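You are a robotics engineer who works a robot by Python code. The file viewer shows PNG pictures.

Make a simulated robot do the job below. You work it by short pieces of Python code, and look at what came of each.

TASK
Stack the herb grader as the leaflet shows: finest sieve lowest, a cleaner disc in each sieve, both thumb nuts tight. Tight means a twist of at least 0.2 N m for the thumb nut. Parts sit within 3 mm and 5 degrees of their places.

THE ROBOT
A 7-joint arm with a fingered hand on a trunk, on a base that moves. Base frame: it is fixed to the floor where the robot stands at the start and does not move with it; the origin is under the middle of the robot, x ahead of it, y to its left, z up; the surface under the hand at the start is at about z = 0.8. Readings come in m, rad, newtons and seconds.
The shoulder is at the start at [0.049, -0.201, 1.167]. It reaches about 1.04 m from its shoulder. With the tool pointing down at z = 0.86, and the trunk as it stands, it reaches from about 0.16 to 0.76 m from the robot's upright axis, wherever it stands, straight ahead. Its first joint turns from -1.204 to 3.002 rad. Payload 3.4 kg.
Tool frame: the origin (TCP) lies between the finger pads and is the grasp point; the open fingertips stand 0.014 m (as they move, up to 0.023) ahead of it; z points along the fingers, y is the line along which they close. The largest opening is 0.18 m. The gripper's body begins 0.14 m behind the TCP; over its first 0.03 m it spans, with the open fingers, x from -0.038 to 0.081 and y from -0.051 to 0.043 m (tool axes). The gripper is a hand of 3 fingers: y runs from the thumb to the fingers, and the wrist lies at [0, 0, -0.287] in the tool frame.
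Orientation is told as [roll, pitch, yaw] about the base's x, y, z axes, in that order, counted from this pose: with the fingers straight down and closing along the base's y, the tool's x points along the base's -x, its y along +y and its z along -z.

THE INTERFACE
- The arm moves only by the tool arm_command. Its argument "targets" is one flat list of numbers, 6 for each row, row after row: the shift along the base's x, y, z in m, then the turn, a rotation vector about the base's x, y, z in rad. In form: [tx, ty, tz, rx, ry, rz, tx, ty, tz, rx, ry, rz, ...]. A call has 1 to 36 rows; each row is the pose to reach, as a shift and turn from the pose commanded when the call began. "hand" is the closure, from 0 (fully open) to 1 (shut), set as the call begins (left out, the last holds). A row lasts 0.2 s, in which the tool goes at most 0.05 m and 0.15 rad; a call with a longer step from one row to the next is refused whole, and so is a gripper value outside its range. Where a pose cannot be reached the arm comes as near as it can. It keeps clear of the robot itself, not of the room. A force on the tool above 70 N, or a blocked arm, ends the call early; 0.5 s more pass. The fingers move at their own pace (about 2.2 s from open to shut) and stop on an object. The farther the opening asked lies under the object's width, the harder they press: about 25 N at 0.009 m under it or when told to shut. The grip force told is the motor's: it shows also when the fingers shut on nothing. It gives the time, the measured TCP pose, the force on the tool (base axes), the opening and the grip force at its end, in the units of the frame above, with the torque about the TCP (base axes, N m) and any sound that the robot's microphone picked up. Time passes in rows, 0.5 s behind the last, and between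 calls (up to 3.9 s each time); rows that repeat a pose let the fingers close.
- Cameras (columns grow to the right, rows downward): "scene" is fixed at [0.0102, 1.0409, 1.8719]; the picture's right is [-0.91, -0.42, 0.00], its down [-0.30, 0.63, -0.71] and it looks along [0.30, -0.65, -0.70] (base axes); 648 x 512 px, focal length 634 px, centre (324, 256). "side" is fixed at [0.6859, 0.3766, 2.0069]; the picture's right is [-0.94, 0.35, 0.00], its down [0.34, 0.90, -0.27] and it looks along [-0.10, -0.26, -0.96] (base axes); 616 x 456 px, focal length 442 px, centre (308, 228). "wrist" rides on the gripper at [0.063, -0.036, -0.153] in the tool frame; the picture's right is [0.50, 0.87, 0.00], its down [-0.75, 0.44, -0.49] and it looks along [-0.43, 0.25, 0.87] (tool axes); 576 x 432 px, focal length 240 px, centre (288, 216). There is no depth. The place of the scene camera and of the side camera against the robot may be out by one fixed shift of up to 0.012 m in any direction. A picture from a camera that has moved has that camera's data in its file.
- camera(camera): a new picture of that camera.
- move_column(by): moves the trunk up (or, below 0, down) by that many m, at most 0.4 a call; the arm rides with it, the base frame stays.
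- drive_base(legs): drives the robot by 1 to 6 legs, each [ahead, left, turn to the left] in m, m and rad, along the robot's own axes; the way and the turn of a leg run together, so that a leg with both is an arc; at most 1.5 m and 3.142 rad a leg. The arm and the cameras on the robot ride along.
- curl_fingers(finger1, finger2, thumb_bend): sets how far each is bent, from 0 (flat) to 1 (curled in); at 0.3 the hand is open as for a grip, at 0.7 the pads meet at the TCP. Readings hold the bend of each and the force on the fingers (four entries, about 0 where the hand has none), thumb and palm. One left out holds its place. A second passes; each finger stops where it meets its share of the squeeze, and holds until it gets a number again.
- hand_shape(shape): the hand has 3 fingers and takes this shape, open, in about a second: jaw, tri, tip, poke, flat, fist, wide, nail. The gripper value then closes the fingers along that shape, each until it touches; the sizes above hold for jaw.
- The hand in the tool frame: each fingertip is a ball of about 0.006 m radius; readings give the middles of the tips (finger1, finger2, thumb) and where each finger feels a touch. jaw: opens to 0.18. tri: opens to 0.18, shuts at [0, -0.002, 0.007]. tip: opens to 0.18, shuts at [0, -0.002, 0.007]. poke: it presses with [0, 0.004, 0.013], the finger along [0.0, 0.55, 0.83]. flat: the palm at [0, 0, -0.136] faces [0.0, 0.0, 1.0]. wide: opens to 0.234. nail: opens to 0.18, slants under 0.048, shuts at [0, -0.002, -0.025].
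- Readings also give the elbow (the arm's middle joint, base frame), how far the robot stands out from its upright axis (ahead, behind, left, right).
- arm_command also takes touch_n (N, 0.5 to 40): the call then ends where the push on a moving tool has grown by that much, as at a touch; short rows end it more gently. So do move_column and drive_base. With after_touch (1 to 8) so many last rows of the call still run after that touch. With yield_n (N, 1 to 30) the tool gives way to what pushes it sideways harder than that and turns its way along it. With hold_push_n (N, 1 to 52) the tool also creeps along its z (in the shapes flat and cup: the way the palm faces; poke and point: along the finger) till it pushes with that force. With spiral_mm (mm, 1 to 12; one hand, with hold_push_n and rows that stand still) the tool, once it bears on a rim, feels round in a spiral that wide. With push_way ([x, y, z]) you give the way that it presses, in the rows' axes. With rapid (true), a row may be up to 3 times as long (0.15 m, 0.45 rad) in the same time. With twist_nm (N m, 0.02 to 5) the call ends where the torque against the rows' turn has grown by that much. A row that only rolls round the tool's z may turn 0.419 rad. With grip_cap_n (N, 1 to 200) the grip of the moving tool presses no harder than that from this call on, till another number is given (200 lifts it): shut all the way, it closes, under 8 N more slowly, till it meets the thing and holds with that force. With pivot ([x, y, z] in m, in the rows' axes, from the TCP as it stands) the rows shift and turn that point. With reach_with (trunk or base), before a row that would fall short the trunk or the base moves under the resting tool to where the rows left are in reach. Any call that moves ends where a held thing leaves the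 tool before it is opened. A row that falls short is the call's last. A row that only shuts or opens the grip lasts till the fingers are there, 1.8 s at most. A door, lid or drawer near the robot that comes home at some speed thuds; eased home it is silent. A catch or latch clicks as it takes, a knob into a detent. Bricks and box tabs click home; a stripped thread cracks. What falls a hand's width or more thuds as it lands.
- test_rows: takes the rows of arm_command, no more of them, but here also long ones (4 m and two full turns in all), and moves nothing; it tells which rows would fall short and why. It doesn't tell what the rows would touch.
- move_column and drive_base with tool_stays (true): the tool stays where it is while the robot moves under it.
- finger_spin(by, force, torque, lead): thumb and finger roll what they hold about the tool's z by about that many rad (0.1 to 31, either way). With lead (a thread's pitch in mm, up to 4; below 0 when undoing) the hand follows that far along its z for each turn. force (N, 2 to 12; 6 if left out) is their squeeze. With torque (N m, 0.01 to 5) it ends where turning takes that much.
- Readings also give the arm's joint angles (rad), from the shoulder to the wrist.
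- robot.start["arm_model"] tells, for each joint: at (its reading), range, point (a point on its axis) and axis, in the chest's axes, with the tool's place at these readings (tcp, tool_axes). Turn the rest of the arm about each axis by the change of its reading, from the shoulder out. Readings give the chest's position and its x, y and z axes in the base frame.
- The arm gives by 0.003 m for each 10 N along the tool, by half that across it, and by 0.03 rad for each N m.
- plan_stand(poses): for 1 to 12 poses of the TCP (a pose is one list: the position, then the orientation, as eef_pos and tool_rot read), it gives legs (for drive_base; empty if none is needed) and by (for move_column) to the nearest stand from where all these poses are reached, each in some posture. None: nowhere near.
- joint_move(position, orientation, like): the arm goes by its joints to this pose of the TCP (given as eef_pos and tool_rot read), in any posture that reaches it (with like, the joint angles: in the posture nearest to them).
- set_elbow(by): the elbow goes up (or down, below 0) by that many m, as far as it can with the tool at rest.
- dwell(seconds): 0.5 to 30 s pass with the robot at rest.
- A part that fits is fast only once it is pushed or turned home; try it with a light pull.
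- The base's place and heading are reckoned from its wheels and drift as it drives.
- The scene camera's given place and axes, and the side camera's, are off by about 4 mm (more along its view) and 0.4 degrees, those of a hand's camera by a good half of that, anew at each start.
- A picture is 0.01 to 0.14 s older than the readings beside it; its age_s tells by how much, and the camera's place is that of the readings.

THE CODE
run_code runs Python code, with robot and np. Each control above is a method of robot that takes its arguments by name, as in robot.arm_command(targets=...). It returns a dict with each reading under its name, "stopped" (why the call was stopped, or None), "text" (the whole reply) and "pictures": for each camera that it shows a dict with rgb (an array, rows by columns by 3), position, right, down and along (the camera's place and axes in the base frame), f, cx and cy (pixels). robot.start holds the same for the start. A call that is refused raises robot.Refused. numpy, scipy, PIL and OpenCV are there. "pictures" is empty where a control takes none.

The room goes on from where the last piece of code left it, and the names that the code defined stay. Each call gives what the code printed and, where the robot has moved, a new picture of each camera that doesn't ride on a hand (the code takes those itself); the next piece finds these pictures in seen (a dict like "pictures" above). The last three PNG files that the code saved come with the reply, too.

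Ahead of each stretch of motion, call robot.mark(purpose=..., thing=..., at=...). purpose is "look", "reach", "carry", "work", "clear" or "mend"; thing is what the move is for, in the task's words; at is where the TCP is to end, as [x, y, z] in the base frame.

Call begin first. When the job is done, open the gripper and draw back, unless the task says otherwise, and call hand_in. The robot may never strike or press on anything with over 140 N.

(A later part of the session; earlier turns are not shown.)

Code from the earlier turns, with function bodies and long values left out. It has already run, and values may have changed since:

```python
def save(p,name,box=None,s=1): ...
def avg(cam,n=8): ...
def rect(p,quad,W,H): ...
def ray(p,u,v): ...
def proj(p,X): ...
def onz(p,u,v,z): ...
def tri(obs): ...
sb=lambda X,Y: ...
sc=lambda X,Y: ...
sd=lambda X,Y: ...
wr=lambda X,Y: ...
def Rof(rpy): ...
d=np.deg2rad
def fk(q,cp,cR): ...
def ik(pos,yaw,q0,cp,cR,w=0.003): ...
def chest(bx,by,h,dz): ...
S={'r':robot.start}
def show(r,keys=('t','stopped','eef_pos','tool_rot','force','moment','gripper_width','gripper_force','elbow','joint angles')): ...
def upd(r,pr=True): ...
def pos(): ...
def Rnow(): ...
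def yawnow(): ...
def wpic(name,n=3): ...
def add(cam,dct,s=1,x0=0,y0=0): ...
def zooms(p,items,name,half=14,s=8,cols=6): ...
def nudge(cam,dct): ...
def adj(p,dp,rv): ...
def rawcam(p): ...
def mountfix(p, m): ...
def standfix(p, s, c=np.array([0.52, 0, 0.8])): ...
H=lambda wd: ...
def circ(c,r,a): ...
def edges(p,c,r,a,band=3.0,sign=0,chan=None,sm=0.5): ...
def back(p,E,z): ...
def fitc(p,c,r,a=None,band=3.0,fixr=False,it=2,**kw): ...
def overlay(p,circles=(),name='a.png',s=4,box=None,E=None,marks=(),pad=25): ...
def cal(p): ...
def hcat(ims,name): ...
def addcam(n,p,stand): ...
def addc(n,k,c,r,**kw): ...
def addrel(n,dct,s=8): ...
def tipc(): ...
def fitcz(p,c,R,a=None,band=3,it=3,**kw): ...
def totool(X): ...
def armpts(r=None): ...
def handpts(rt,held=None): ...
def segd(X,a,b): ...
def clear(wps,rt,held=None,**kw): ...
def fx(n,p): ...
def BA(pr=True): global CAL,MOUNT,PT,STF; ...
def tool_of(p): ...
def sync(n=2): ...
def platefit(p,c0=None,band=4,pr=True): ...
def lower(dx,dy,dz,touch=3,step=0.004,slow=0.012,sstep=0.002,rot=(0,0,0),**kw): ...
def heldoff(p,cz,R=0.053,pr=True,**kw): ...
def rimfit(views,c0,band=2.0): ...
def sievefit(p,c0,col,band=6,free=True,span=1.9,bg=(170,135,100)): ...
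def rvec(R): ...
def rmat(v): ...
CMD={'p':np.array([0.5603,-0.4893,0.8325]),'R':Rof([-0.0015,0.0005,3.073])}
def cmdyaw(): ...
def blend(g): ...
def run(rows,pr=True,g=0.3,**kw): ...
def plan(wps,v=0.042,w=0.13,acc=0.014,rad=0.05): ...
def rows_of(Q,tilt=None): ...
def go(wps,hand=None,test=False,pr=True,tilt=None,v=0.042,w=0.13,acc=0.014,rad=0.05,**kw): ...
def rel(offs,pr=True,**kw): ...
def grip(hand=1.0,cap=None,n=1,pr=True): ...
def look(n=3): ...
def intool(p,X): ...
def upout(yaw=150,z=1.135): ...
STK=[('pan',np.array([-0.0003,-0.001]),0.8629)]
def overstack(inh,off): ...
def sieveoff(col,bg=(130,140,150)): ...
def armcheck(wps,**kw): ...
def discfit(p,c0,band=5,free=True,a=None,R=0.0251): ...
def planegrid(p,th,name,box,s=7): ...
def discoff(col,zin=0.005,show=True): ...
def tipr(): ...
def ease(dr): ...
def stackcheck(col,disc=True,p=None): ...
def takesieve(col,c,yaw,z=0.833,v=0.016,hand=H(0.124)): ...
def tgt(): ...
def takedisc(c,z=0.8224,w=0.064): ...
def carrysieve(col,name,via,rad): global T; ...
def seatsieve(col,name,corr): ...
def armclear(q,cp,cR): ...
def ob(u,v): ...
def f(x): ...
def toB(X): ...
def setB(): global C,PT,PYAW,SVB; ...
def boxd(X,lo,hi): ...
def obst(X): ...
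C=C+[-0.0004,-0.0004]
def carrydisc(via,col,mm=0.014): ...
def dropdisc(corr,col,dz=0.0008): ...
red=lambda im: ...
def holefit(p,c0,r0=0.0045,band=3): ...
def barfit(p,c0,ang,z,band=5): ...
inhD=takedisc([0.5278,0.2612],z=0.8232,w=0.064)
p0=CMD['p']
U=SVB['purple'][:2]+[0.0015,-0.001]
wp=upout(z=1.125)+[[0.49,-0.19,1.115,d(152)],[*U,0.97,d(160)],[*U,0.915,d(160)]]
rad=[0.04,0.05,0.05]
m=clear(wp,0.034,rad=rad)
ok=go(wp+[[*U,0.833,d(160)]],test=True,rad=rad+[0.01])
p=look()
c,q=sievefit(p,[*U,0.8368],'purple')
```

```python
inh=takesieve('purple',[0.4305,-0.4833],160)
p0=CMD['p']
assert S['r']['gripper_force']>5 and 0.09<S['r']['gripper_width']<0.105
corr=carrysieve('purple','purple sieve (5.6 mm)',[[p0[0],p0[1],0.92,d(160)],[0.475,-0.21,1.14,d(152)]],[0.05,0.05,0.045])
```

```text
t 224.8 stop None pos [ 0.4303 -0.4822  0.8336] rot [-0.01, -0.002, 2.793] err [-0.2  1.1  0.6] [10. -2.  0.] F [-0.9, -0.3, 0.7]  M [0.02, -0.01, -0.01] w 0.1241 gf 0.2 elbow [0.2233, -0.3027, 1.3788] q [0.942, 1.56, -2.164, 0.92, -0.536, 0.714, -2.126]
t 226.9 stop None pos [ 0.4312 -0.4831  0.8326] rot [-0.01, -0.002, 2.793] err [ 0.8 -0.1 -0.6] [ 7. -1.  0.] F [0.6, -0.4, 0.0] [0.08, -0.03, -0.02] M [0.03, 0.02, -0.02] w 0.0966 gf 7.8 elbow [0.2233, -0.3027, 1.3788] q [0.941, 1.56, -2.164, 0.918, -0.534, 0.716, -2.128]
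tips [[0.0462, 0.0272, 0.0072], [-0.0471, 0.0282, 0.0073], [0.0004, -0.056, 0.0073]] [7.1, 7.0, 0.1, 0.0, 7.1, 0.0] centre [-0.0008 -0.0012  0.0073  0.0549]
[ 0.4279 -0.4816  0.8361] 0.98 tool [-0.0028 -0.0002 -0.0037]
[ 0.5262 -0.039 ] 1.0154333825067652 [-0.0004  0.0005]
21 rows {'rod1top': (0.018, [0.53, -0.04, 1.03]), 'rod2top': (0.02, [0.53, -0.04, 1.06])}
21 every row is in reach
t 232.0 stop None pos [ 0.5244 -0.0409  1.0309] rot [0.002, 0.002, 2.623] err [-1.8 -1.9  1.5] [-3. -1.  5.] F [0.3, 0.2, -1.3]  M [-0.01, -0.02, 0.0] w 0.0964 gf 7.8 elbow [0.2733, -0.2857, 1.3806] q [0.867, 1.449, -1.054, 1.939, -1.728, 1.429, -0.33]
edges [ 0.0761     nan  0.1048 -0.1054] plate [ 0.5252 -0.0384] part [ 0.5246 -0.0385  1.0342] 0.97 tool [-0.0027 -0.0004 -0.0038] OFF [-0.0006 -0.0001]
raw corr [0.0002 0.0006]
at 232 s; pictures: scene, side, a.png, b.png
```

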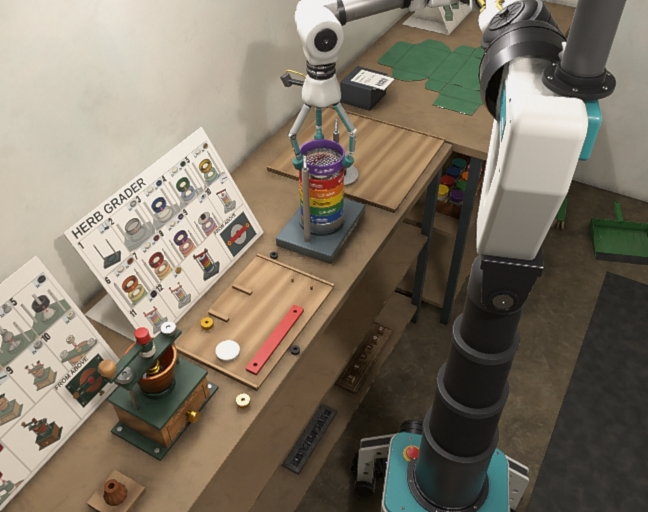

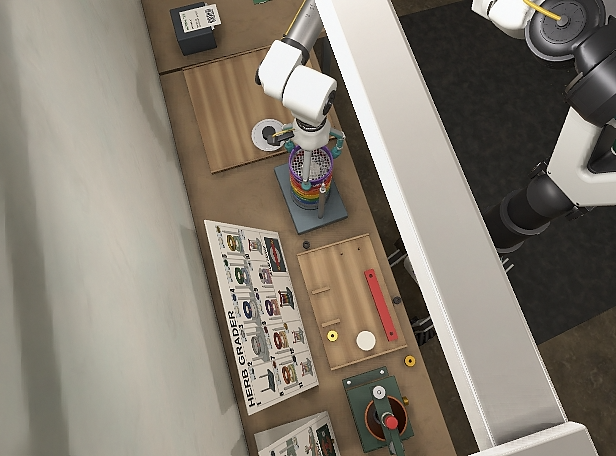

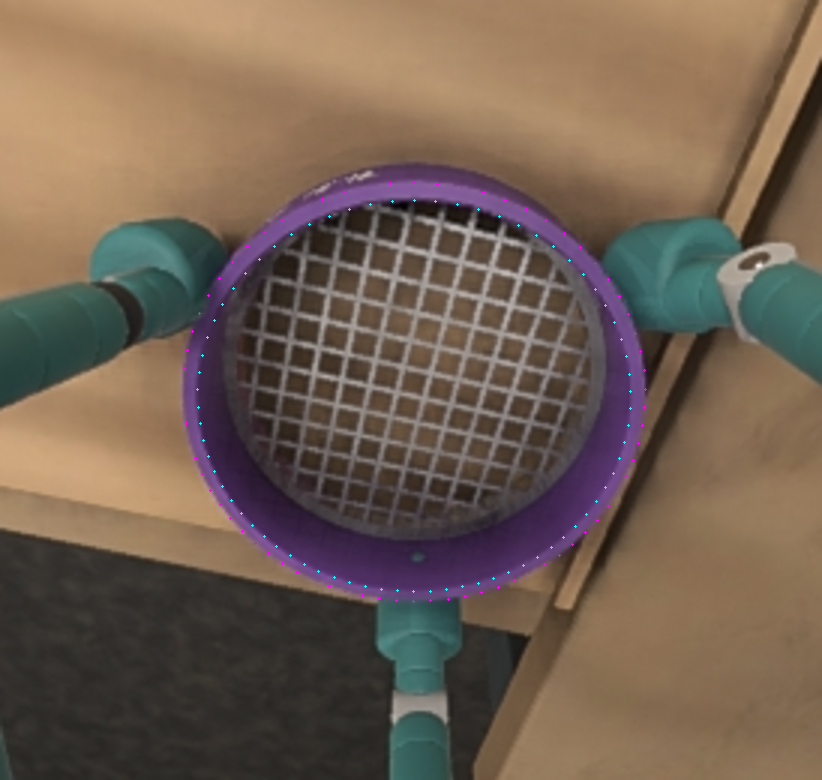

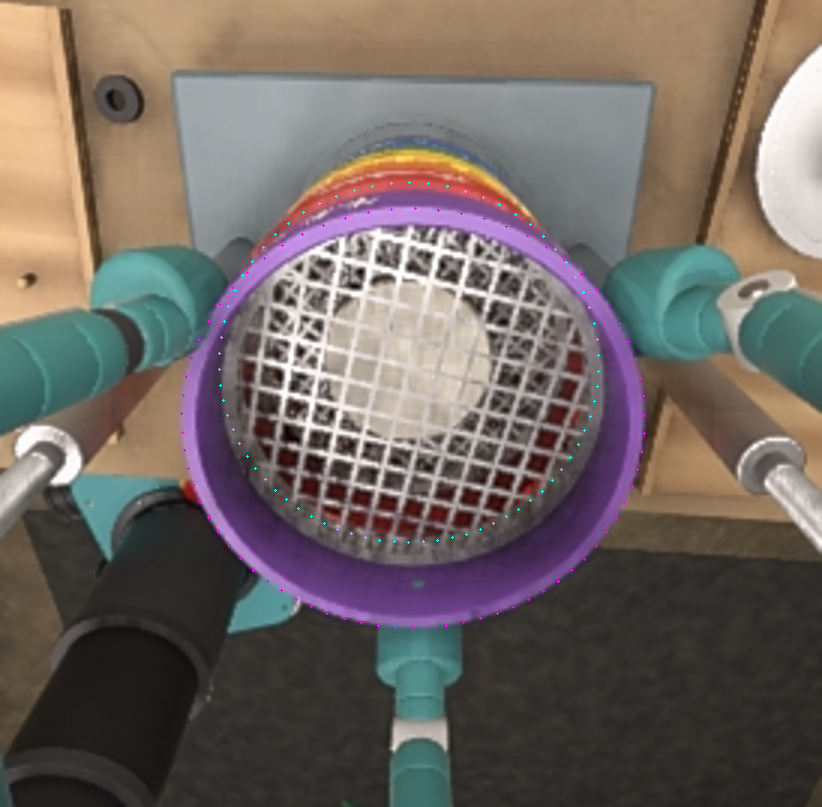

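```python
seatsieve('purple','purple sieve (5.6 mm)',[0.0001,-0.0001])
pPur=look(6)
D5=PT['d5'][:2]
wp=upout()+[[0.515,0.16,1.13,d(145)],[*D5,0.94,d(120)],[*D5,0.866,d(120)]]
rad=[0.04,0.06,0.05]
clear(wp,0.067,rad=rad); go(wp,test=True,rad=rad); armcheck(wp+[[*D5,0.822,d(120)]],rad=rad+[0.01])
```

```text
t 234.1 stop stopped in row 8: the force on the tool changed by as much a pos [ 0.5254 -0.0402  1.0153] rot [0.001, 0.002, 2.623] err [-0.4 -0.5  0. ] [-1. -1.  4.] F [0.1, -0.4, 0.5]  M [0.05, -0.02, -0.03] w 0.0965 gf 8.3 elbow [0.2748, -0.2858, 1.3777] q [0.843, 1.44, -1.066, 1.929, -1.744, 1.396, -0.33]
edges [ 0.0748     nan  0.1058 -0.1041] plate [ 0.5239 -0.0372] part [ 0.5227 -0.0363  1.0188] 0.97 tool [-0.0027 -0.0008 -0.0039] OFF [-0.0012  0.0009]
pitch 0.025905995324845166
plate [ 0.5239 -0.0377] sieve [ 0.5226 -0.0373  1.0203] 0.99 off [-0.0012  0.0003]
released ('purple', array([-0.0012,  0.0003]), 1.0191999999999999)
20 rows {'rod1top': (0.021, [0.53, -0.04, 1.02]), 'rod2top': (0.021, [0.53, -0.04, 1.02]), 'mill': (0.037, [0.54, 0.39, 0.89])}
20 every row is in reach
arm (0.05, 'rod2top', array([0.54, 0.39, 0.82]), array([0.42, 0.06, 1.18])) last q [ 0.88  0.25 -1.26  1.2  -2.23  1.43  0.6 ] elbow [0.4235 0.0623 1.1794] 0.0
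at 235 s; pictures: scene, side, a.png
```

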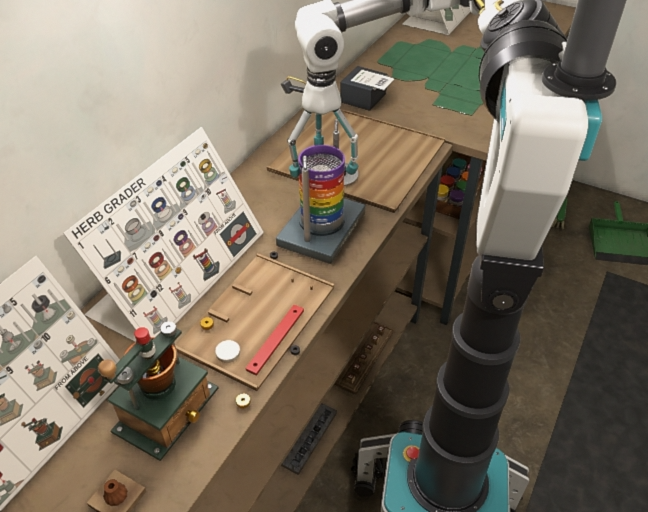

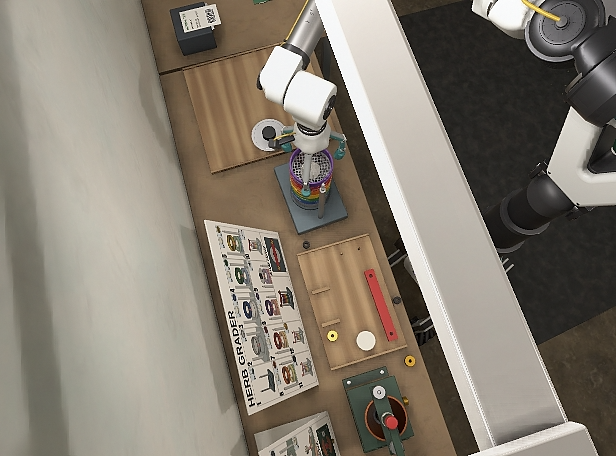

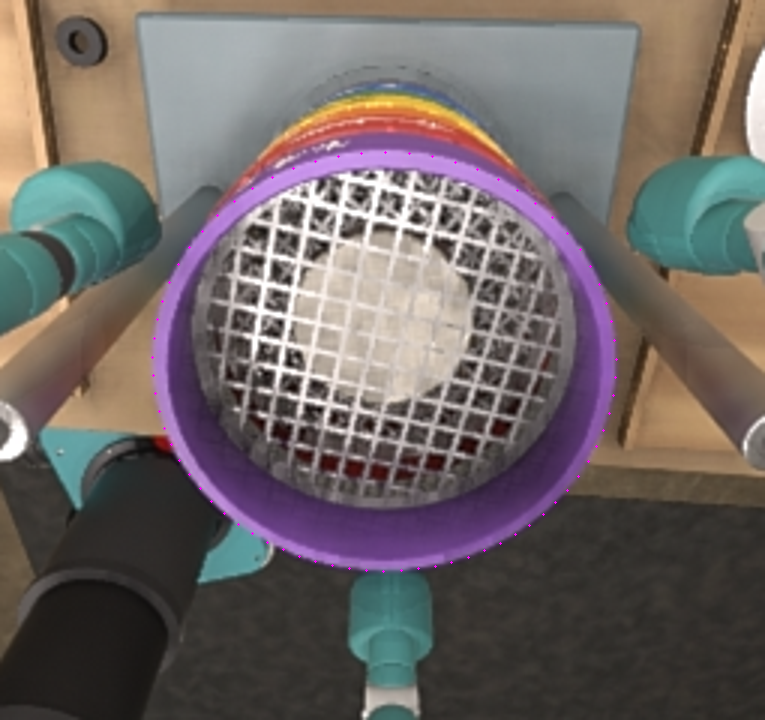

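```python
robot.mark(purpose='reach',thing='cleaner disc',at=[*D5,0.823])
r=go(wp,rad=rad)
p=look(); c,q=discfit(p,[*D5,0.8162],free=False); print(c,q,c-p['tp'],c-CMD['p'],discfit(p,[*D5,0.8162]))
overlay(p,[(c,0.025)],'a.png',s=2,box=(0,0,576,432)); pD5=p
```

```text
t 240.6 stop None pos [0.5374 0.3929 0.8674] rot [0.001, -0.005, 2.093] err [ 0.5 -1.7  1.4] [ 4.  3. -1.] F [0.2, 1.0, 0.4]  M [0.01, -0.03, -0.02] w 0.1214 gf 0.1 elbow [0.4414, 0.0532, 1.202] q [0.951, 0.309, -1.302, 1.339, -2.159, 1.489, 0.691]
[0.5364 0.3961 0.8162] 0.97 [ 0.      0.0025 -0.0514] [-0.0006  0.002  -0.0502] (array([0.5366, 0.396 , 0.8168]), 0.96)
at 241 s; pictures: scene, side, a.png
```

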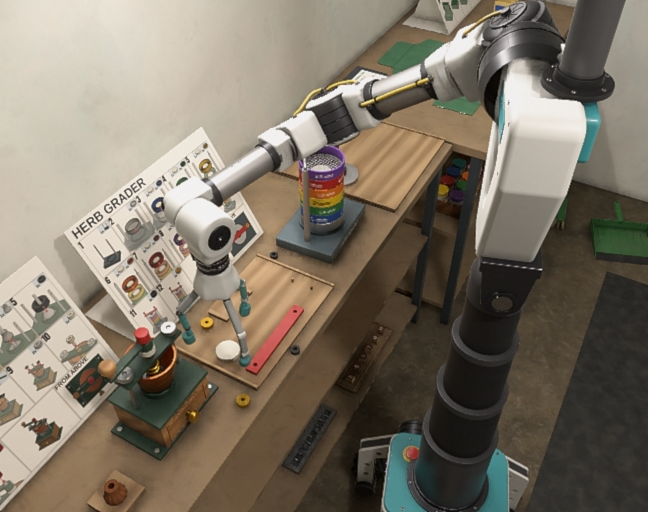

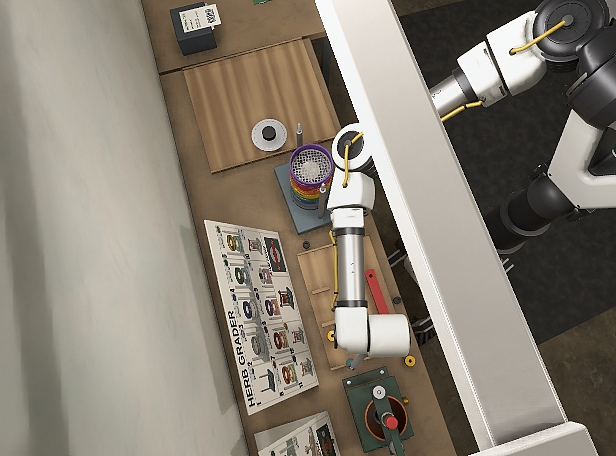

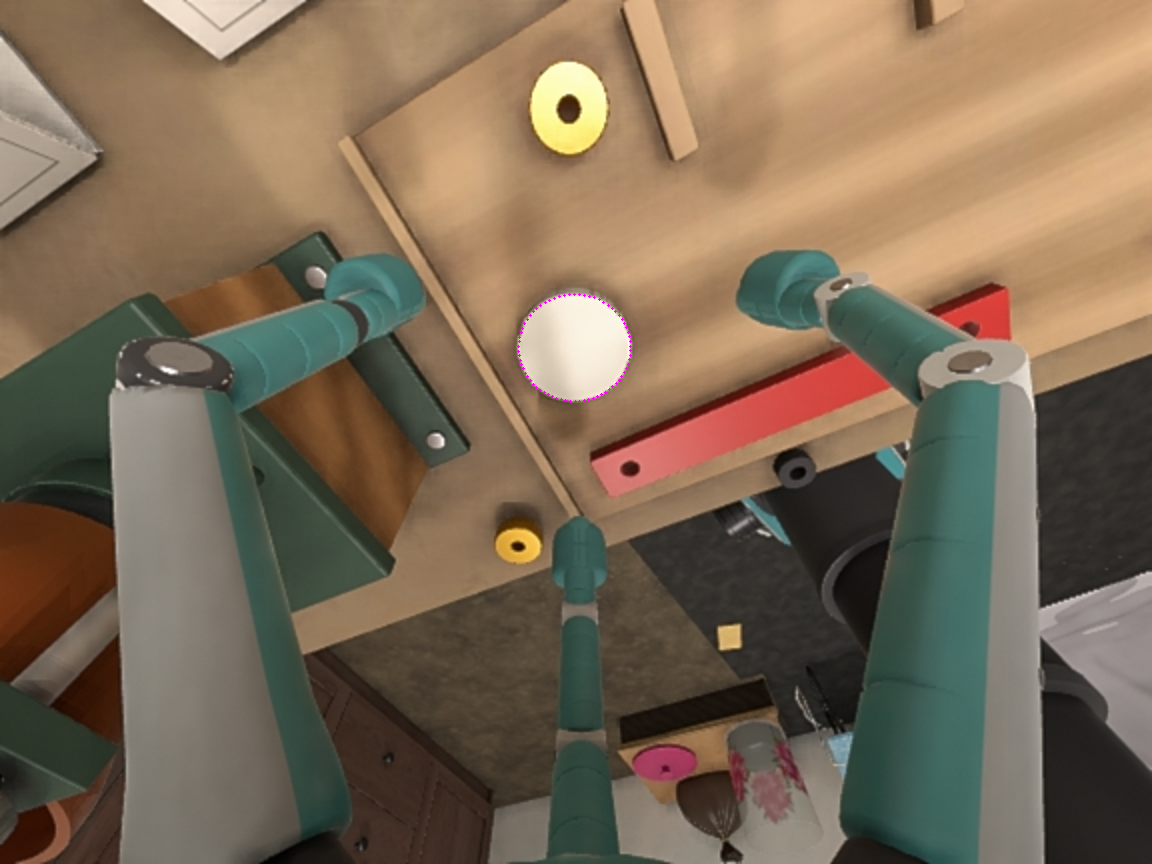

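```python
inhD=takedisc([0.5366,0.396],z=0.823,w=0.061)
assert S['r']['gripper_force']>5 and 0.04<S['r']['gripper_width']<0.05 and inhD[2]<0.0095
p0=CMD['p']
corr=carrydisc([[p0[0],p0[1]-0.004,0.90,d(120)],[0.527,0.15,1.115,d(146)]],'purple')
```

```text
t 242.8 stop None pos [0.5374 0.3961 0.8241] rot [0.001, -0.005, 2.093] err [0.8 0.1 1.1] [ 3.  2. -1.] F [-0.7, -0.4, 0.0]  M [-0.02, 0.02, 0.04] w 0.0613 gf 0.1 elbow [0.4353, 0.0634, 1.1941] q [0.911, 0.279, -1.321, 1.246, -2.19, 1.412, 0.654]
[0.1, 0.0, 0.0, 0.0, 0.1, 0.0] None
t 243.9 stop None pos [0.5374 0.3957 0.8236] rot [0.001, -0.005, 2.093] err [ 0.6 -0.3  0.3] [ 2.  2. -1.] F [0.2, 0.2, 0.8] [-0.19, 0.15, 0.32] M [0.04, -0.01, 0.01] w 0.0467 gf 8.0 elbow [0.4323, 0.0644, 1.1917] q [0.909, 0.279, -1.321, 1.244, -2.19, 1.41, 0.654]
tips [[0.026, 0.0148, 0.0073], [-0.0251, 0.0142, 0.0077], [0.0006, -0.0283, 0.0075]] [5.7, 5.5, 0.1, 0.0, 5.6, 0.1] centre [0.0006 0.0007 0.0075 0.029 ]
[[0.0222, 0.0132, 0.007], [-0.0211, 0.0125, 0.0066], [0.0002, -0.0244, 0.0071]]
[0.5353 0.3959 0.816 ] 0.73 tool [-0.0008  0.0012  0.0074]
19 rows {'rod1top': (0.03, [0.52, -0.04, 1.04]), 'rod2top': (0.028, [0.52, -0.04, 1.04]), 'mill': (0.041, [0.54, 0.4, 0.83])}
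19 every row is in reach
t 249.1 stop None pos [ 0.5246 -0.0342  1.0379] rot [0.001, 0.001, 2.615] err [ 0.5  3.  -0.3] [-1. -0. -3.] F [-0.6, -0.3, 0.9]  M [0.01, 0.02, -0.01] w 0.0457 gf 8.3 elbow [0.2775, -0.2857, 1.3819] q [0.951, 1.447, -1.124, 1.953, -1.716, 1.442, -0.305]
[7.2, 6.9, 0.1, 0.0, 6.7, 0.0] [0.0003 0.0005 0.0073 0.0288]
sieve [ 0.5219 -0.0378  1.0188] 0.98 disc [ 0.5222 -0.0354  1.0311] 0.77 tool [-0.0007  0.0014  0.0069] OFF [0.0003 0.0024]
raw corr [-0.0005 -0.0029]
at 249 s; pictures: scene, side, a.png
```

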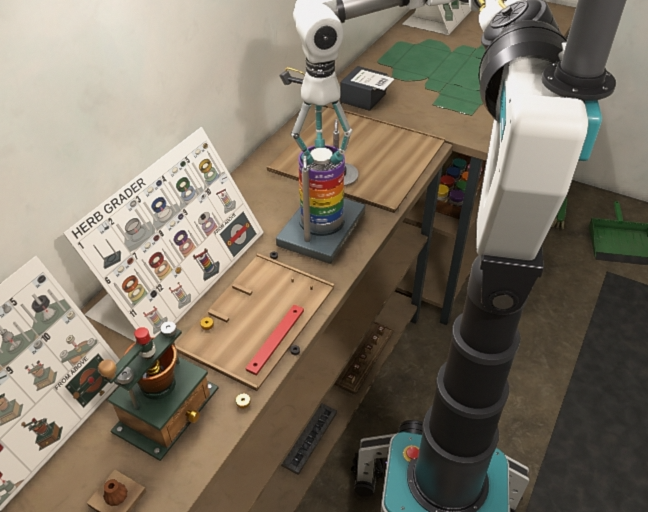

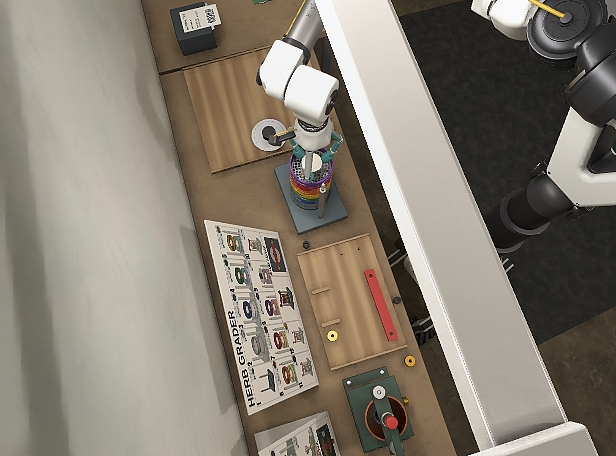

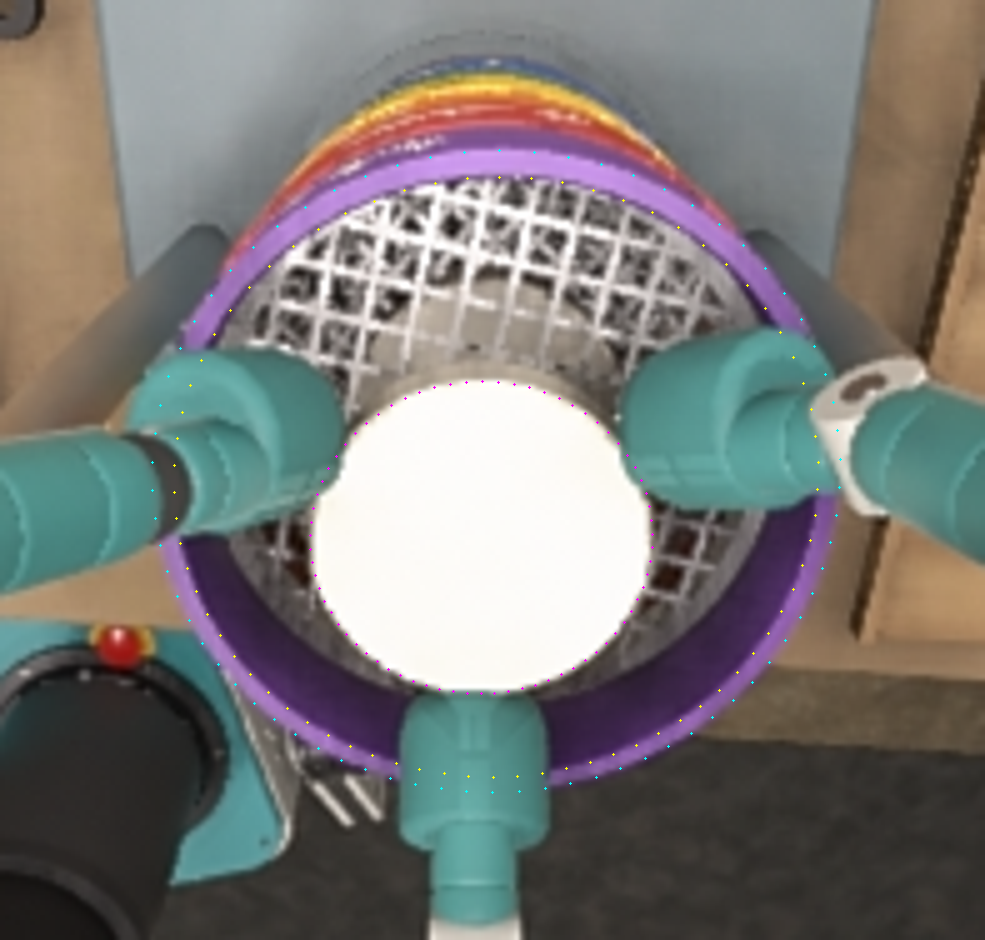

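```python
import inspect
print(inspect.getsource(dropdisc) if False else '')
dropdisc([0.0,-0.0017],'purple',dz=0.001)
print(pos())
```

```text
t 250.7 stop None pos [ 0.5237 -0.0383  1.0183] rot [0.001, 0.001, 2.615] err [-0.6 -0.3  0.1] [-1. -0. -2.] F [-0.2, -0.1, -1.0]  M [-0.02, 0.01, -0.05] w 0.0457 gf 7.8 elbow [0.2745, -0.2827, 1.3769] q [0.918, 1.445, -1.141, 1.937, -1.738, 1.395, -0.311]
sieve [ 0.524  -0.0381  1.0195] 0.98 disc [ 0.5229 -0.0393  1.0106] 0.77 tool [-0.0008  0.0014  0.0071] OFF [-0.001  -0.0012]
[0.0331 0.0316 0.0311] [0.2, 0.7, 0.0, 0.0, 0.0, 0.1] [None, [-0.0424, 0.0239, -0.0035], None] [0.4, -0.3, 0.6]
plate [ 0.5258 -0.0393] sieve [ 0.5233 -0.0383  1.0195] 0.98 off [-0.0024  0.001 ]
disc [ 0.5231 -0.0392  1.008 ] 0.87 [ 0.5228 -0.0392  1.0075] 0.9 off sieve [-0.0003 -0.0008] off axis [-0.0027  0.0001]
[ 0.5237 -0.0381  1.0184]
at 252 s; pictures: scene, side, a.png
```

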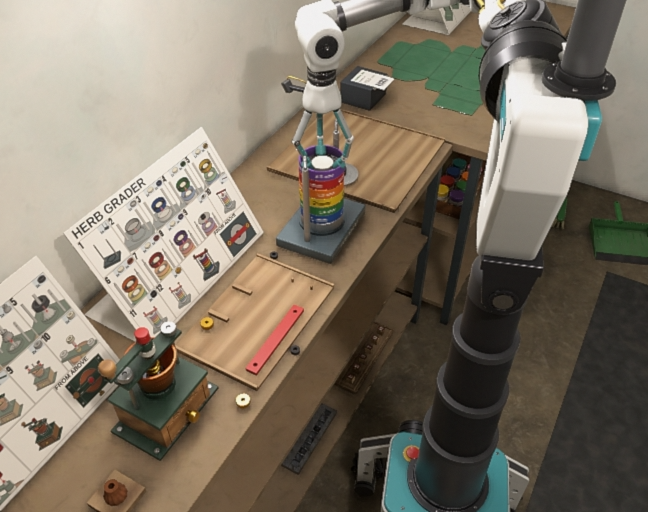

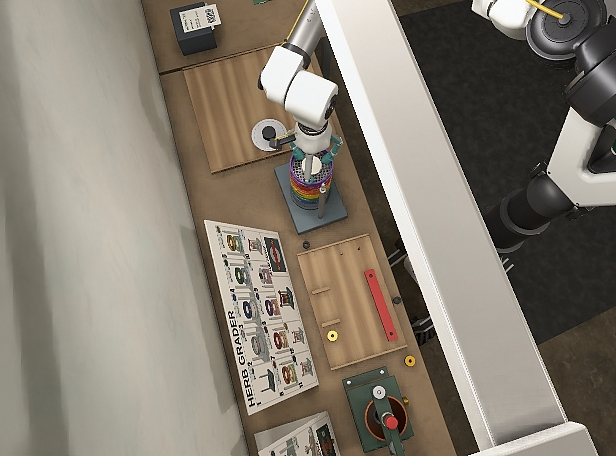

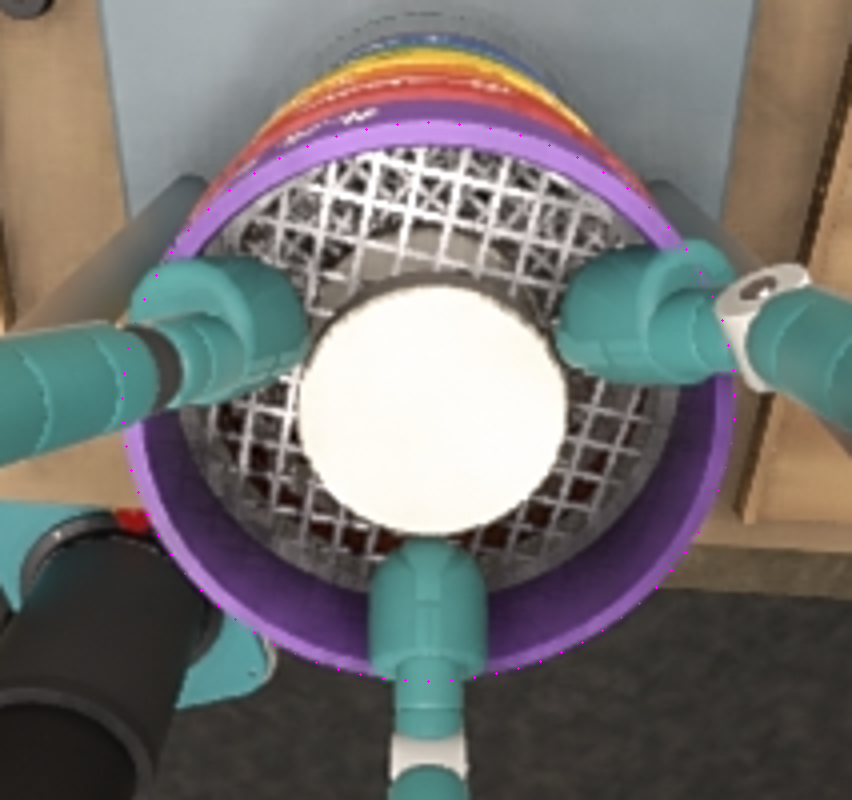

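```python
print(PT); print(CMD); print(STK)
print([ (w,round(H(w),3)) for w in (0.02,0.03,0.04,0.054,0.06)])
```

```text
<lambda> (wd)
{'bc1': array([ 0.4506, -0.1395,  0.8299]), 'bc2': array([0.4534, 0.0658, 0.8283]), 'bc3': array([0.5999, 0.0645, 0.8284]), 'bc4': array([ 0.5967, -0.1413,  0.8286]), 'bh1': array([0.5042, 0.2776, 0.8284]), 'bh2': array([0.5524, 0.4299, 0.8289]), 'blue': array([ 0.5583, -0.4916,  0.8355]), 'd1': array([0.5263, 0.2607, 0.8183]), 'd2': array([0.461 , 0.2661, 0.818 ]), 'd3': array([0.4663, 0.3338, 0.8183]), 'd4': array([0.4714, 0.4014, 0.8178]), 'd5': array([0.5369, 0.3946, 0.8155]), 'd6': array([0.4516, 0.5935, 0.809 ]), 'green': array([ 0.4453, -0.2465,  0.8348]), 'held1': array([ 0.5241, -0.0384,  1.0769]), 'lid': array([ 0.5735, -0.2519,  0.8159]), 'lidknob': array([ 0.5723, -0.2517,  0.8338]), 'n1': array([0.6139, 0.3528, 0.8221]), 'n2': array([0.4498, 0.4835, 0.8144]), 'pan': array([ 0.7375, -0.3313,  0.8381]), 'peg1': array([0.5084, 0.1583, 0.8156]), 'peg2': array([0.4583, 0.162 , 0.8157]), 'rail1a': array([0.6225, 0.2305, 0.8104]), 'rail1b': array([0.5741, 0.2328, 0.8124]), 'rail2a': array([0.6302, 0.3193, 0.8118]), 'rail2b': array([0.5814, 0.3222, 0.8144]), 'red': array([ 0.6948, -0.0897,  0.8265]), 'ring': array([ 0.5249, -0.038 ,  0.8332]), 'rod1top': array([ 0.5243, -0.1177,  1.0741]), 'rod2top': array([0.5266, 0.0422, 1.0739]), 'w1': array([0.5896, 0.098 , 0.8069]), 'w2': array([0.4158, 0.3284, 0.8076]), 'yellow': array([ 0.6859, -0.5015,  0.8347])}
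{'p': array([ 0.524 , -0.0381,  1.0183]), 'R': array([[ 0.8652, -0.5015,  0.0003],
       [-0.5015, -0.8652, -0.0007],
       [ 0.0006,  0.0004, -1.    ]])}
[('pan', array([-0.0003, -0.001 ]), 0.8629), ('blue', array([-0.0004, -0.0021]), 0.8892), ('green', array([-0.0012,  0.0001]), 0.9154), ('yellow', array([-0.0021, -0.0016]), 0.941), ('orange', array([-0.0011,  0.0016]), 0.967), ('red', array([-0.0008,  0.0009]), 0.9931), ('purple', array([-0.0024,  0.001 ]), 1.0191999999999999)]
[(0.02, 0.889), (0.03, 0.833), (0.04, 0.778), (0.054, 0.7), (0.06, 0.667)]
at 252 s; pictures: none, as the robot has not moved
```

```python
L=PT['lidknob']
wps=upout(150,1.135)+[[L[0]-0.01,L[1]+0.02,1.135,d(150)],[L[0],L[1]+0.002,0.868,d(150)]]
print(clear(wps,0.032,rad=[0.035,0.08])); armcheck(wps,rad=[0.035,0.08]); go(wps,test=True,rad=[0.035,0.08])
print(np.round(plan(wps,rad=[0.035,0.08]),3))
```

```text
17 rows {'rod1top': (0.027, [0.52, -0.04, 1.02]), 'rod2top': (0.026, [0.52, -0.04, 1.02])}
0.026
arm (0.114, 'rod1top', array([ 0.57, -0.25,  0.87]), array([ 0.27, -0.29,  1.35])) last q [ 0.75  1.4  -1.33  1.22 -1.5   1.   -1.02] elbow [ 0.2736 -0.2915  1.3461] 0.0
17 every row is in reach
[[ 0.524 -0.038  1.027  2.616]
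 [ 0.524 -0.038  1.05   2.617]
 [ 0.524 -0.038  1.085  2.617]
 [ 0.525 -0.044  1.124  2.618]
 [ 0.532 -0.08   1.135  2.618]
 [ 0.54  -0.119  1.135  2.618]
 [ 0.548 -0.157  1.135  2.618]
 [ 0.555 -0.195  1.127  2.618]
 [ 0.562 -0.224  1.102  2.618]
 [ 0.565 -0.236  1.065  2.618]
 [ 0.566 -0.239  1.025  2.618]
 [ 0.568 -0.242  0.986  2.618]
 [ 0.569 -0.244  0.947  2.618]
 [ 0.571 -0.247  0.912  2.618]
 [ 0.572 -0.248  0.888  2.618]
 [ 0.572 -0.249  0.873  2.618]
 [ 0.572 -0.25   0.868  2.618]]
at 252 s; pictures: scene, side
```

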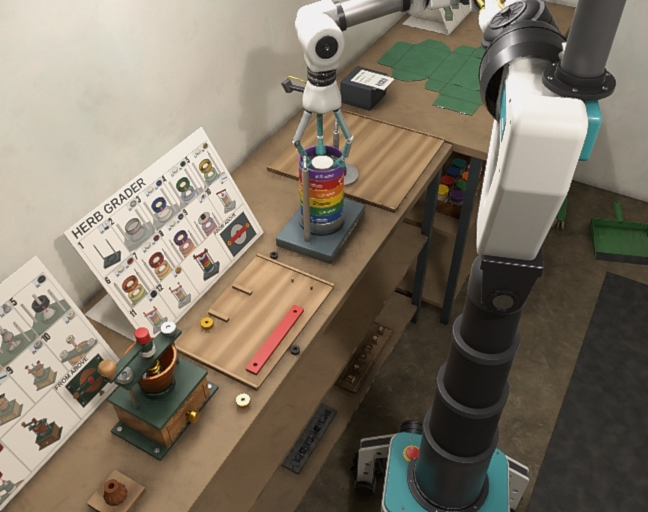

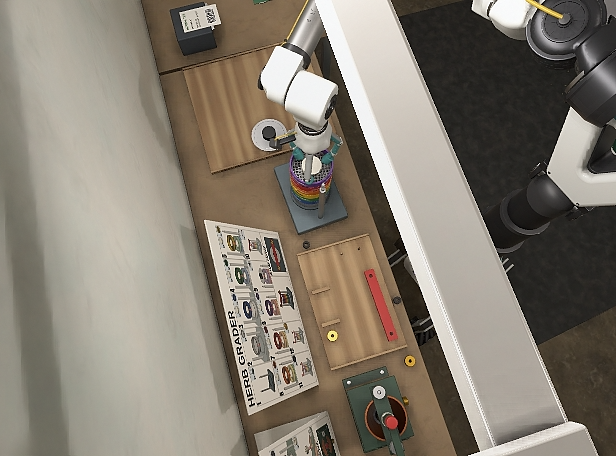

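```python
robot.mark(purpose='reach',thing='lid',at=[float(L[0]),float(L[1]),0.836])
r=go(wps,rad=[0.035,0.08])
p=look()
ck,rk,E,q=fitc(p,[L[0],L[1],0.834],0.0185,band=5); print('knob',ck,rk,q)
cf,rf,E2,q2=fitc(p,[*PT['lid'][:2],0.816],0.053,band=5); print('flange',cf,rf,q2)
print(tipc())
overlay(p,[(ck,rk),(cf,rf)],'a.png',s=4,pad=30)
```

```text
t 255.5 stop None pos [ 0.573  -0.2477  0.8675] rot [0.0, 0.001, 2.615] err [ 0.7  2.  -0.5] [-1. -1. -3.] F [-0.1, -0.8, -0.5]  M [0.02, 0.0, -0.01] w 0.0544 gf 0.0 elbow [0.2702, -0.287, 1.3631] q [0.812, 1.438, -1.41, 1.279, -1.496, 0.969, -0.99]
knob [ 0.5737 -0.2528  0.834 ] 0.019405271897980202 0.8666666666666667
flange [ 0.5736 -0.2528  0.816 ] 0.052171594428339185 0.8166666666666667
[-0.0001  0.      0.0071  0.0333]
at 256 s; pictures: scene, side, a.png
```

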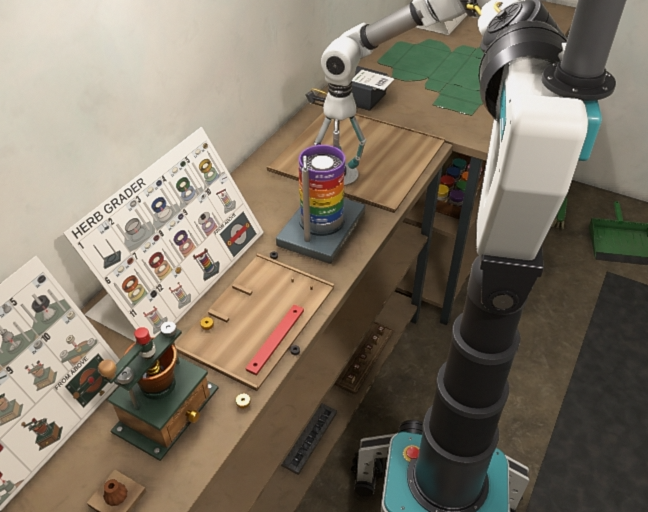

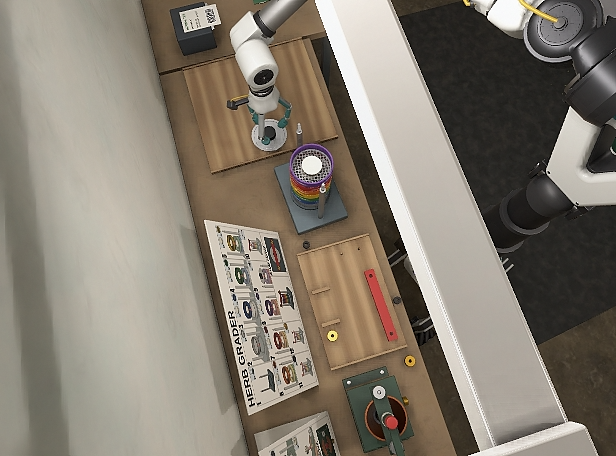

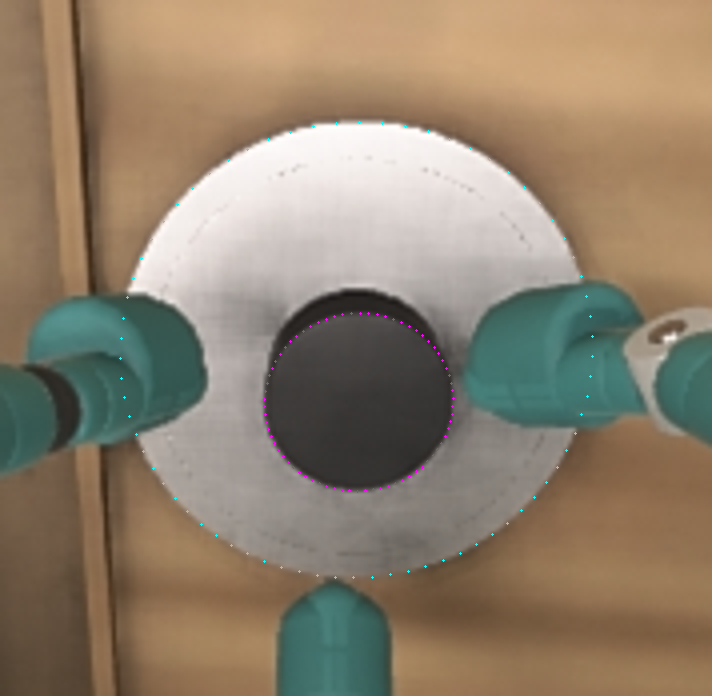

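```python
dx,dy=ck[0]-CMD['p'][0],ck[1]-CMD['p'][1]-0.0005
r=lower(dx,dy,CMD['p'][2]-0.8345,touch=2.5,step=0.005,slow=0.003,sstep=0.003); print(r['finger forces'],r.get('touch'))
assert pos()[2]<0.838
r=grip(1.0,10,n=3); print(r.get('touch'))
p=look()
ck2,rk2,E,q=fitc(p,[ck[0],ck[1],0.834],0.0194,band=5); print('knob',ck2,rk2,q,intool(p,ck2))
cf2,rf2,E2,q2=fitc(p,[*ck[:2],0.816],0.0522,band=5); print('flange',cf2,rf2,q2,intool(p,cf2))
overlay(p,[(ck2,rk2),(cf2,rf2)],'a.png',s=4,pad=30)
```

```text
t 257.4 stop None pos [ 0.572  -0.2551  0.8333] rot [0.0, 0.001, 2.615] err [-1.7 -1.8 -1.2] [-0. -1. -2.] F [-0.5, -0.2, 0.0]  M [0.02, -0.06, 0.0] w 0.0544 gf 0.0 elbow [0.2814, -0.2786, 1.3435] q [0.761, 1.382, -1.422, 1.19, -1.461, 0.906, -1.042]
[0.1, 0.1, 0.0, 0.0, 0.0, 0.0] None
t 259.2 stop None pos [ 0.5718 -0.2551  0.8329] rot [0.0, 0.001, 2.615] err [-1.4 -1.2 -1.2] [-0. -0. -1.] F [-0.1, -0.5, -0.5] [-0.21, 0.13, 0.15] M [-0.01, 0.02, -0.01] w 0.0371 gf 8.3 elbow [0.2814, -0.2786, 1.3435] q [0.761, 1.382, -1.422, 1.19, -1.461, 0.906, -1.04]
tips [[0.0206, 0.0125, 0.0073], [-0.0199, 0.0115, 0.0068], [-0.0003, -0.025, 0.0067]] [6.3, 6.8, 0.0, 0.1, 7.0, 0.0] centre [ 0.0007 -0.001   0.0069  0.0241]
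[[0.0157, 0.009, 0.0064], [-0.0174, 0.0089, 0.0073], [0.0005, -0.0214, 0.008]]
knob [ 0.5731 -0.2543  0.834 ] 0.019408260584800822 0.9166666666666666 [ 0.0001 -0.0013 -0.0023]
flange [ 0.5729 -0.2542  0.816 ] 0.052142721353894306 0.8333333333333334 [-0.0001 -0.0012  0.0157]
at 259 s; pictures: scene, side, a.png
```

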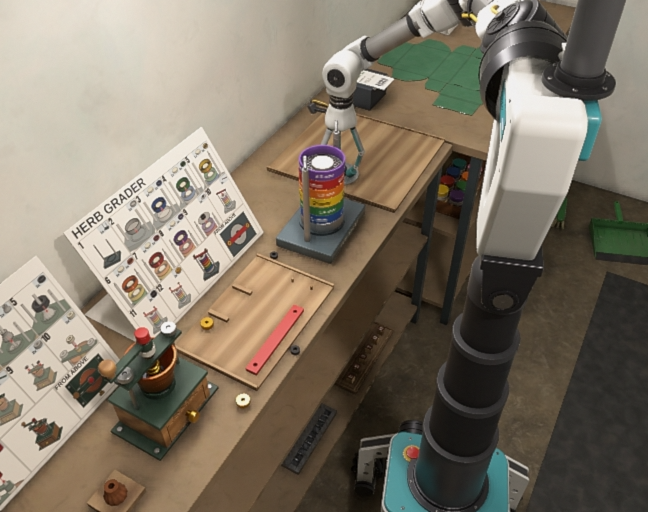

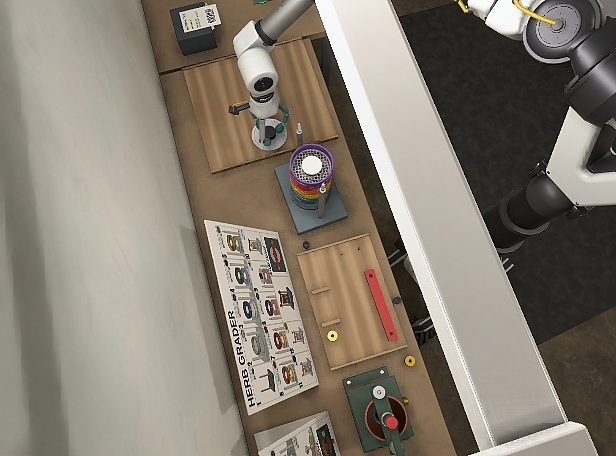

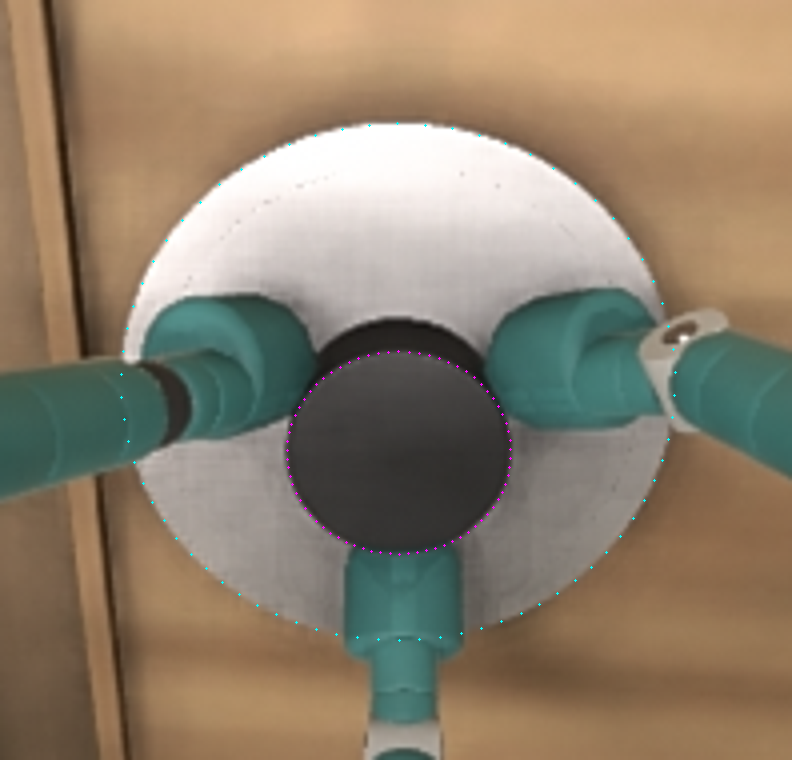

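```python
inh=np.array([0,-0.0012,0.0157])
T=np.array([0.5238,-0.0383])-(Rof([0,0,d(150)])@inh)[:2]
P0=CMD['p']
wps=[[P0[0]-0.003,P0[1]+0.012,1.135,d(150)],[T[0],T[1],1.135,d(150)],[T[0],T[1],1.058,d(150)]]
rad=[0.07,0.035]
m=clear(wps,0.025,held='sieve',rad=rad); armcheck(wps,rad=rad)
assert m>0.012 and go(wps,test=True,rad=rad)
robot.mark(purpose='carry',thing='lid',at=[float(T[0]),float(T[1]),1.0405])
r=go(wps,rad=rad)
print(r['fingertips'],r['finger forces'],tipc())
p=look()
c0=p['tp']+p['tR']@inh
cf2,rf2,E2,q2=fitc(p,c0,0.0522,band=4); print('flange',cf2,rf2,q2,intool(p,cf2))
ck2,rk2,E,q=fitc(p,c0+[0,0,0.018],0.0194,band=4); print('knob',ck2,rk2,q,intool(p,ck2))
overlay(p,[(ck2,rk2),(cf2,rf2),([0.5233,-0.0383,1.0192],0.053)],'a.png',s=4,pad=30)
```

```text
17 rows {'rod1top': (0.017, [0.52, -0.04, 1.06]), 'rod2top': (0.021, [0.52, -0.04, 1.06])}
arm (0.107, 'rod1top', array([ 0.57, -0.25,  0.84]), array([ 0.28, -0.29,  1.34])) last q [ 1.03  1.44 -1.16  1.92 -1.68  1.48 -0.34] elbow [ 0.2774 -0.2958  1.3801] 0.0
17 every row is in reach
t 263.1 stop None pos [ 0.5224 -0.0399  1.0555] rot [-0.002, 0.0, 2.623] err [-0.8 -0.6 -2.5] [ 2. -1.  5.] F [0.2, -0.2, -0.8]  M [-0.05, 0.01, 0.0] w 0.0376 gf 10.3 elbow [0.2708, -0.2896, 1.3942] q [0.963, 1.47, -1.103, 1.962, -1.688, 1.466, -0.328]
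[[0.0194, 0.0102, 0.0076], [-0.0198, 0.0106, 0.0067], [0.0004, -0.0247, 0.0061]] [8.5, 8.4, 0.0, 0.0, 9.8, 0.0] [-0.0003 -0.0017  0.0068  0.023 ]
flange [ 0.5239 -0.0369  1.0402] 0.05215936297065855 0.8166666666666667 [ 0.     -0.0018  0.0157]
knob [ 0.5238 -0.0372  1.0582] 0.01944942074086067 0.875 [ 0.0001 -0.0016 -0.0023]
at 263 s; pictures: scene, side, a.png
```

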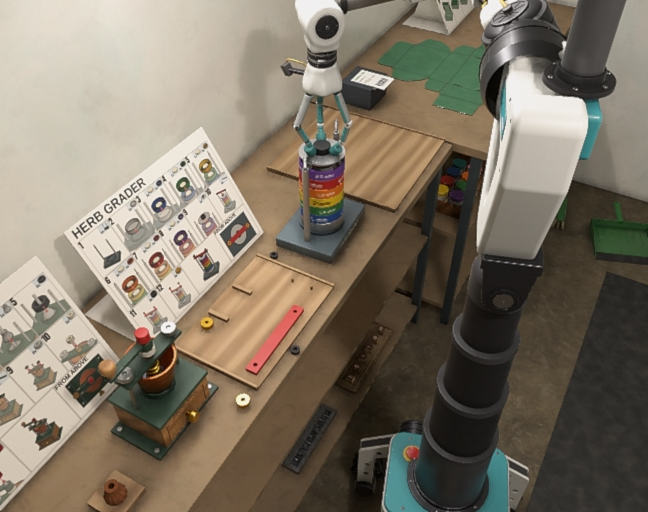

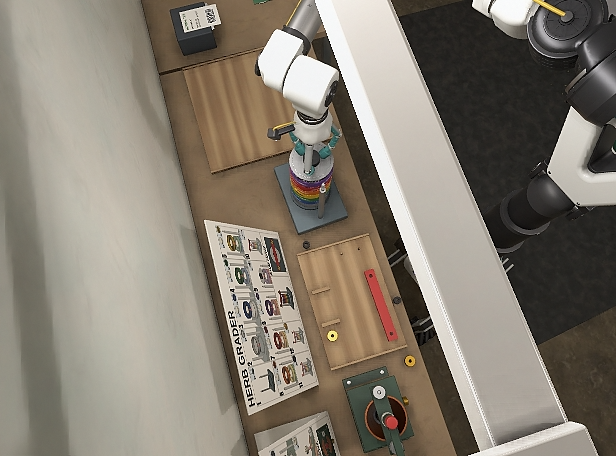

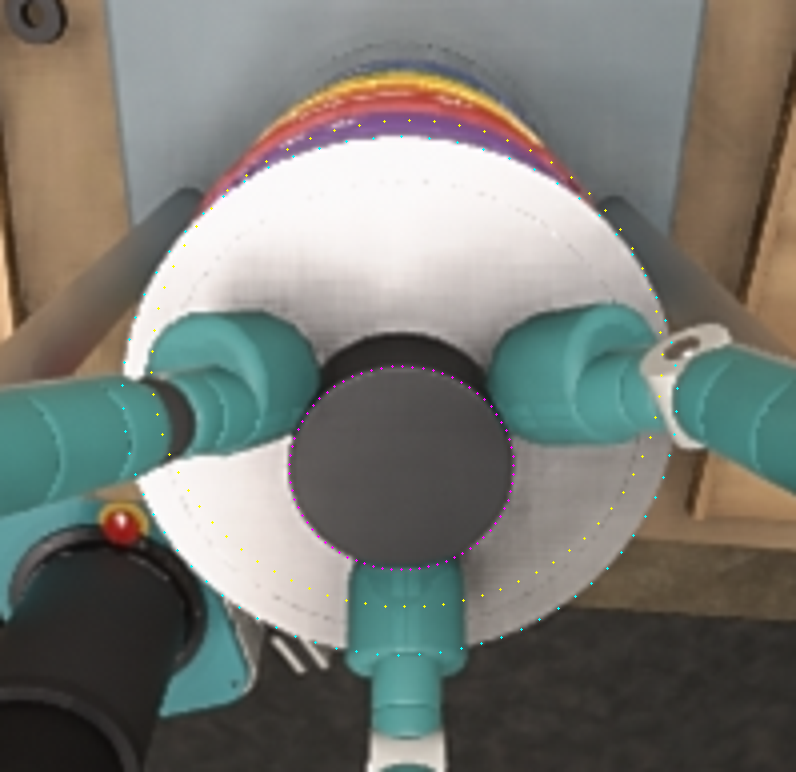

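```python
for k in range(3):
    p=look(); e=platefit(p,pr=False)
    pc=C+np.array([(e[0]+e[1])/2 if not np.isnan(e[1]) else e[0]-0.0753,(e[2]+e[3])/2])
    c0=p['tp']+p['tR']@np.array([0,-0.0017,0.0157])
    print(pc,c0,c0[:2]-pc,p['tp'])
print(CMD['p'],pos())
```

```text
[ 0.5244 -0.0374] [ 0.5238 -0.037   1.0402] [-0.0006  0.0005] [ 0.5229 -0.0385  1.0559]
[ 0.5244 -0.0374] [ 0.5238 -0.037   1.0402] [-0.0006  0.0005] [ 0.5229 -0.0385  1.0559]
[ 0.5244 -0.0374] [ 0.5238 -0.037   1.0402] [-0.0006  0.0005] [ 0.5229 -0.0385  1.0559]
[ 0.523  -0.0395  1.0573] [ 0.5224 -0.0399  1.0555]
at 263 s; pictures: none, as the robot has not moved
```

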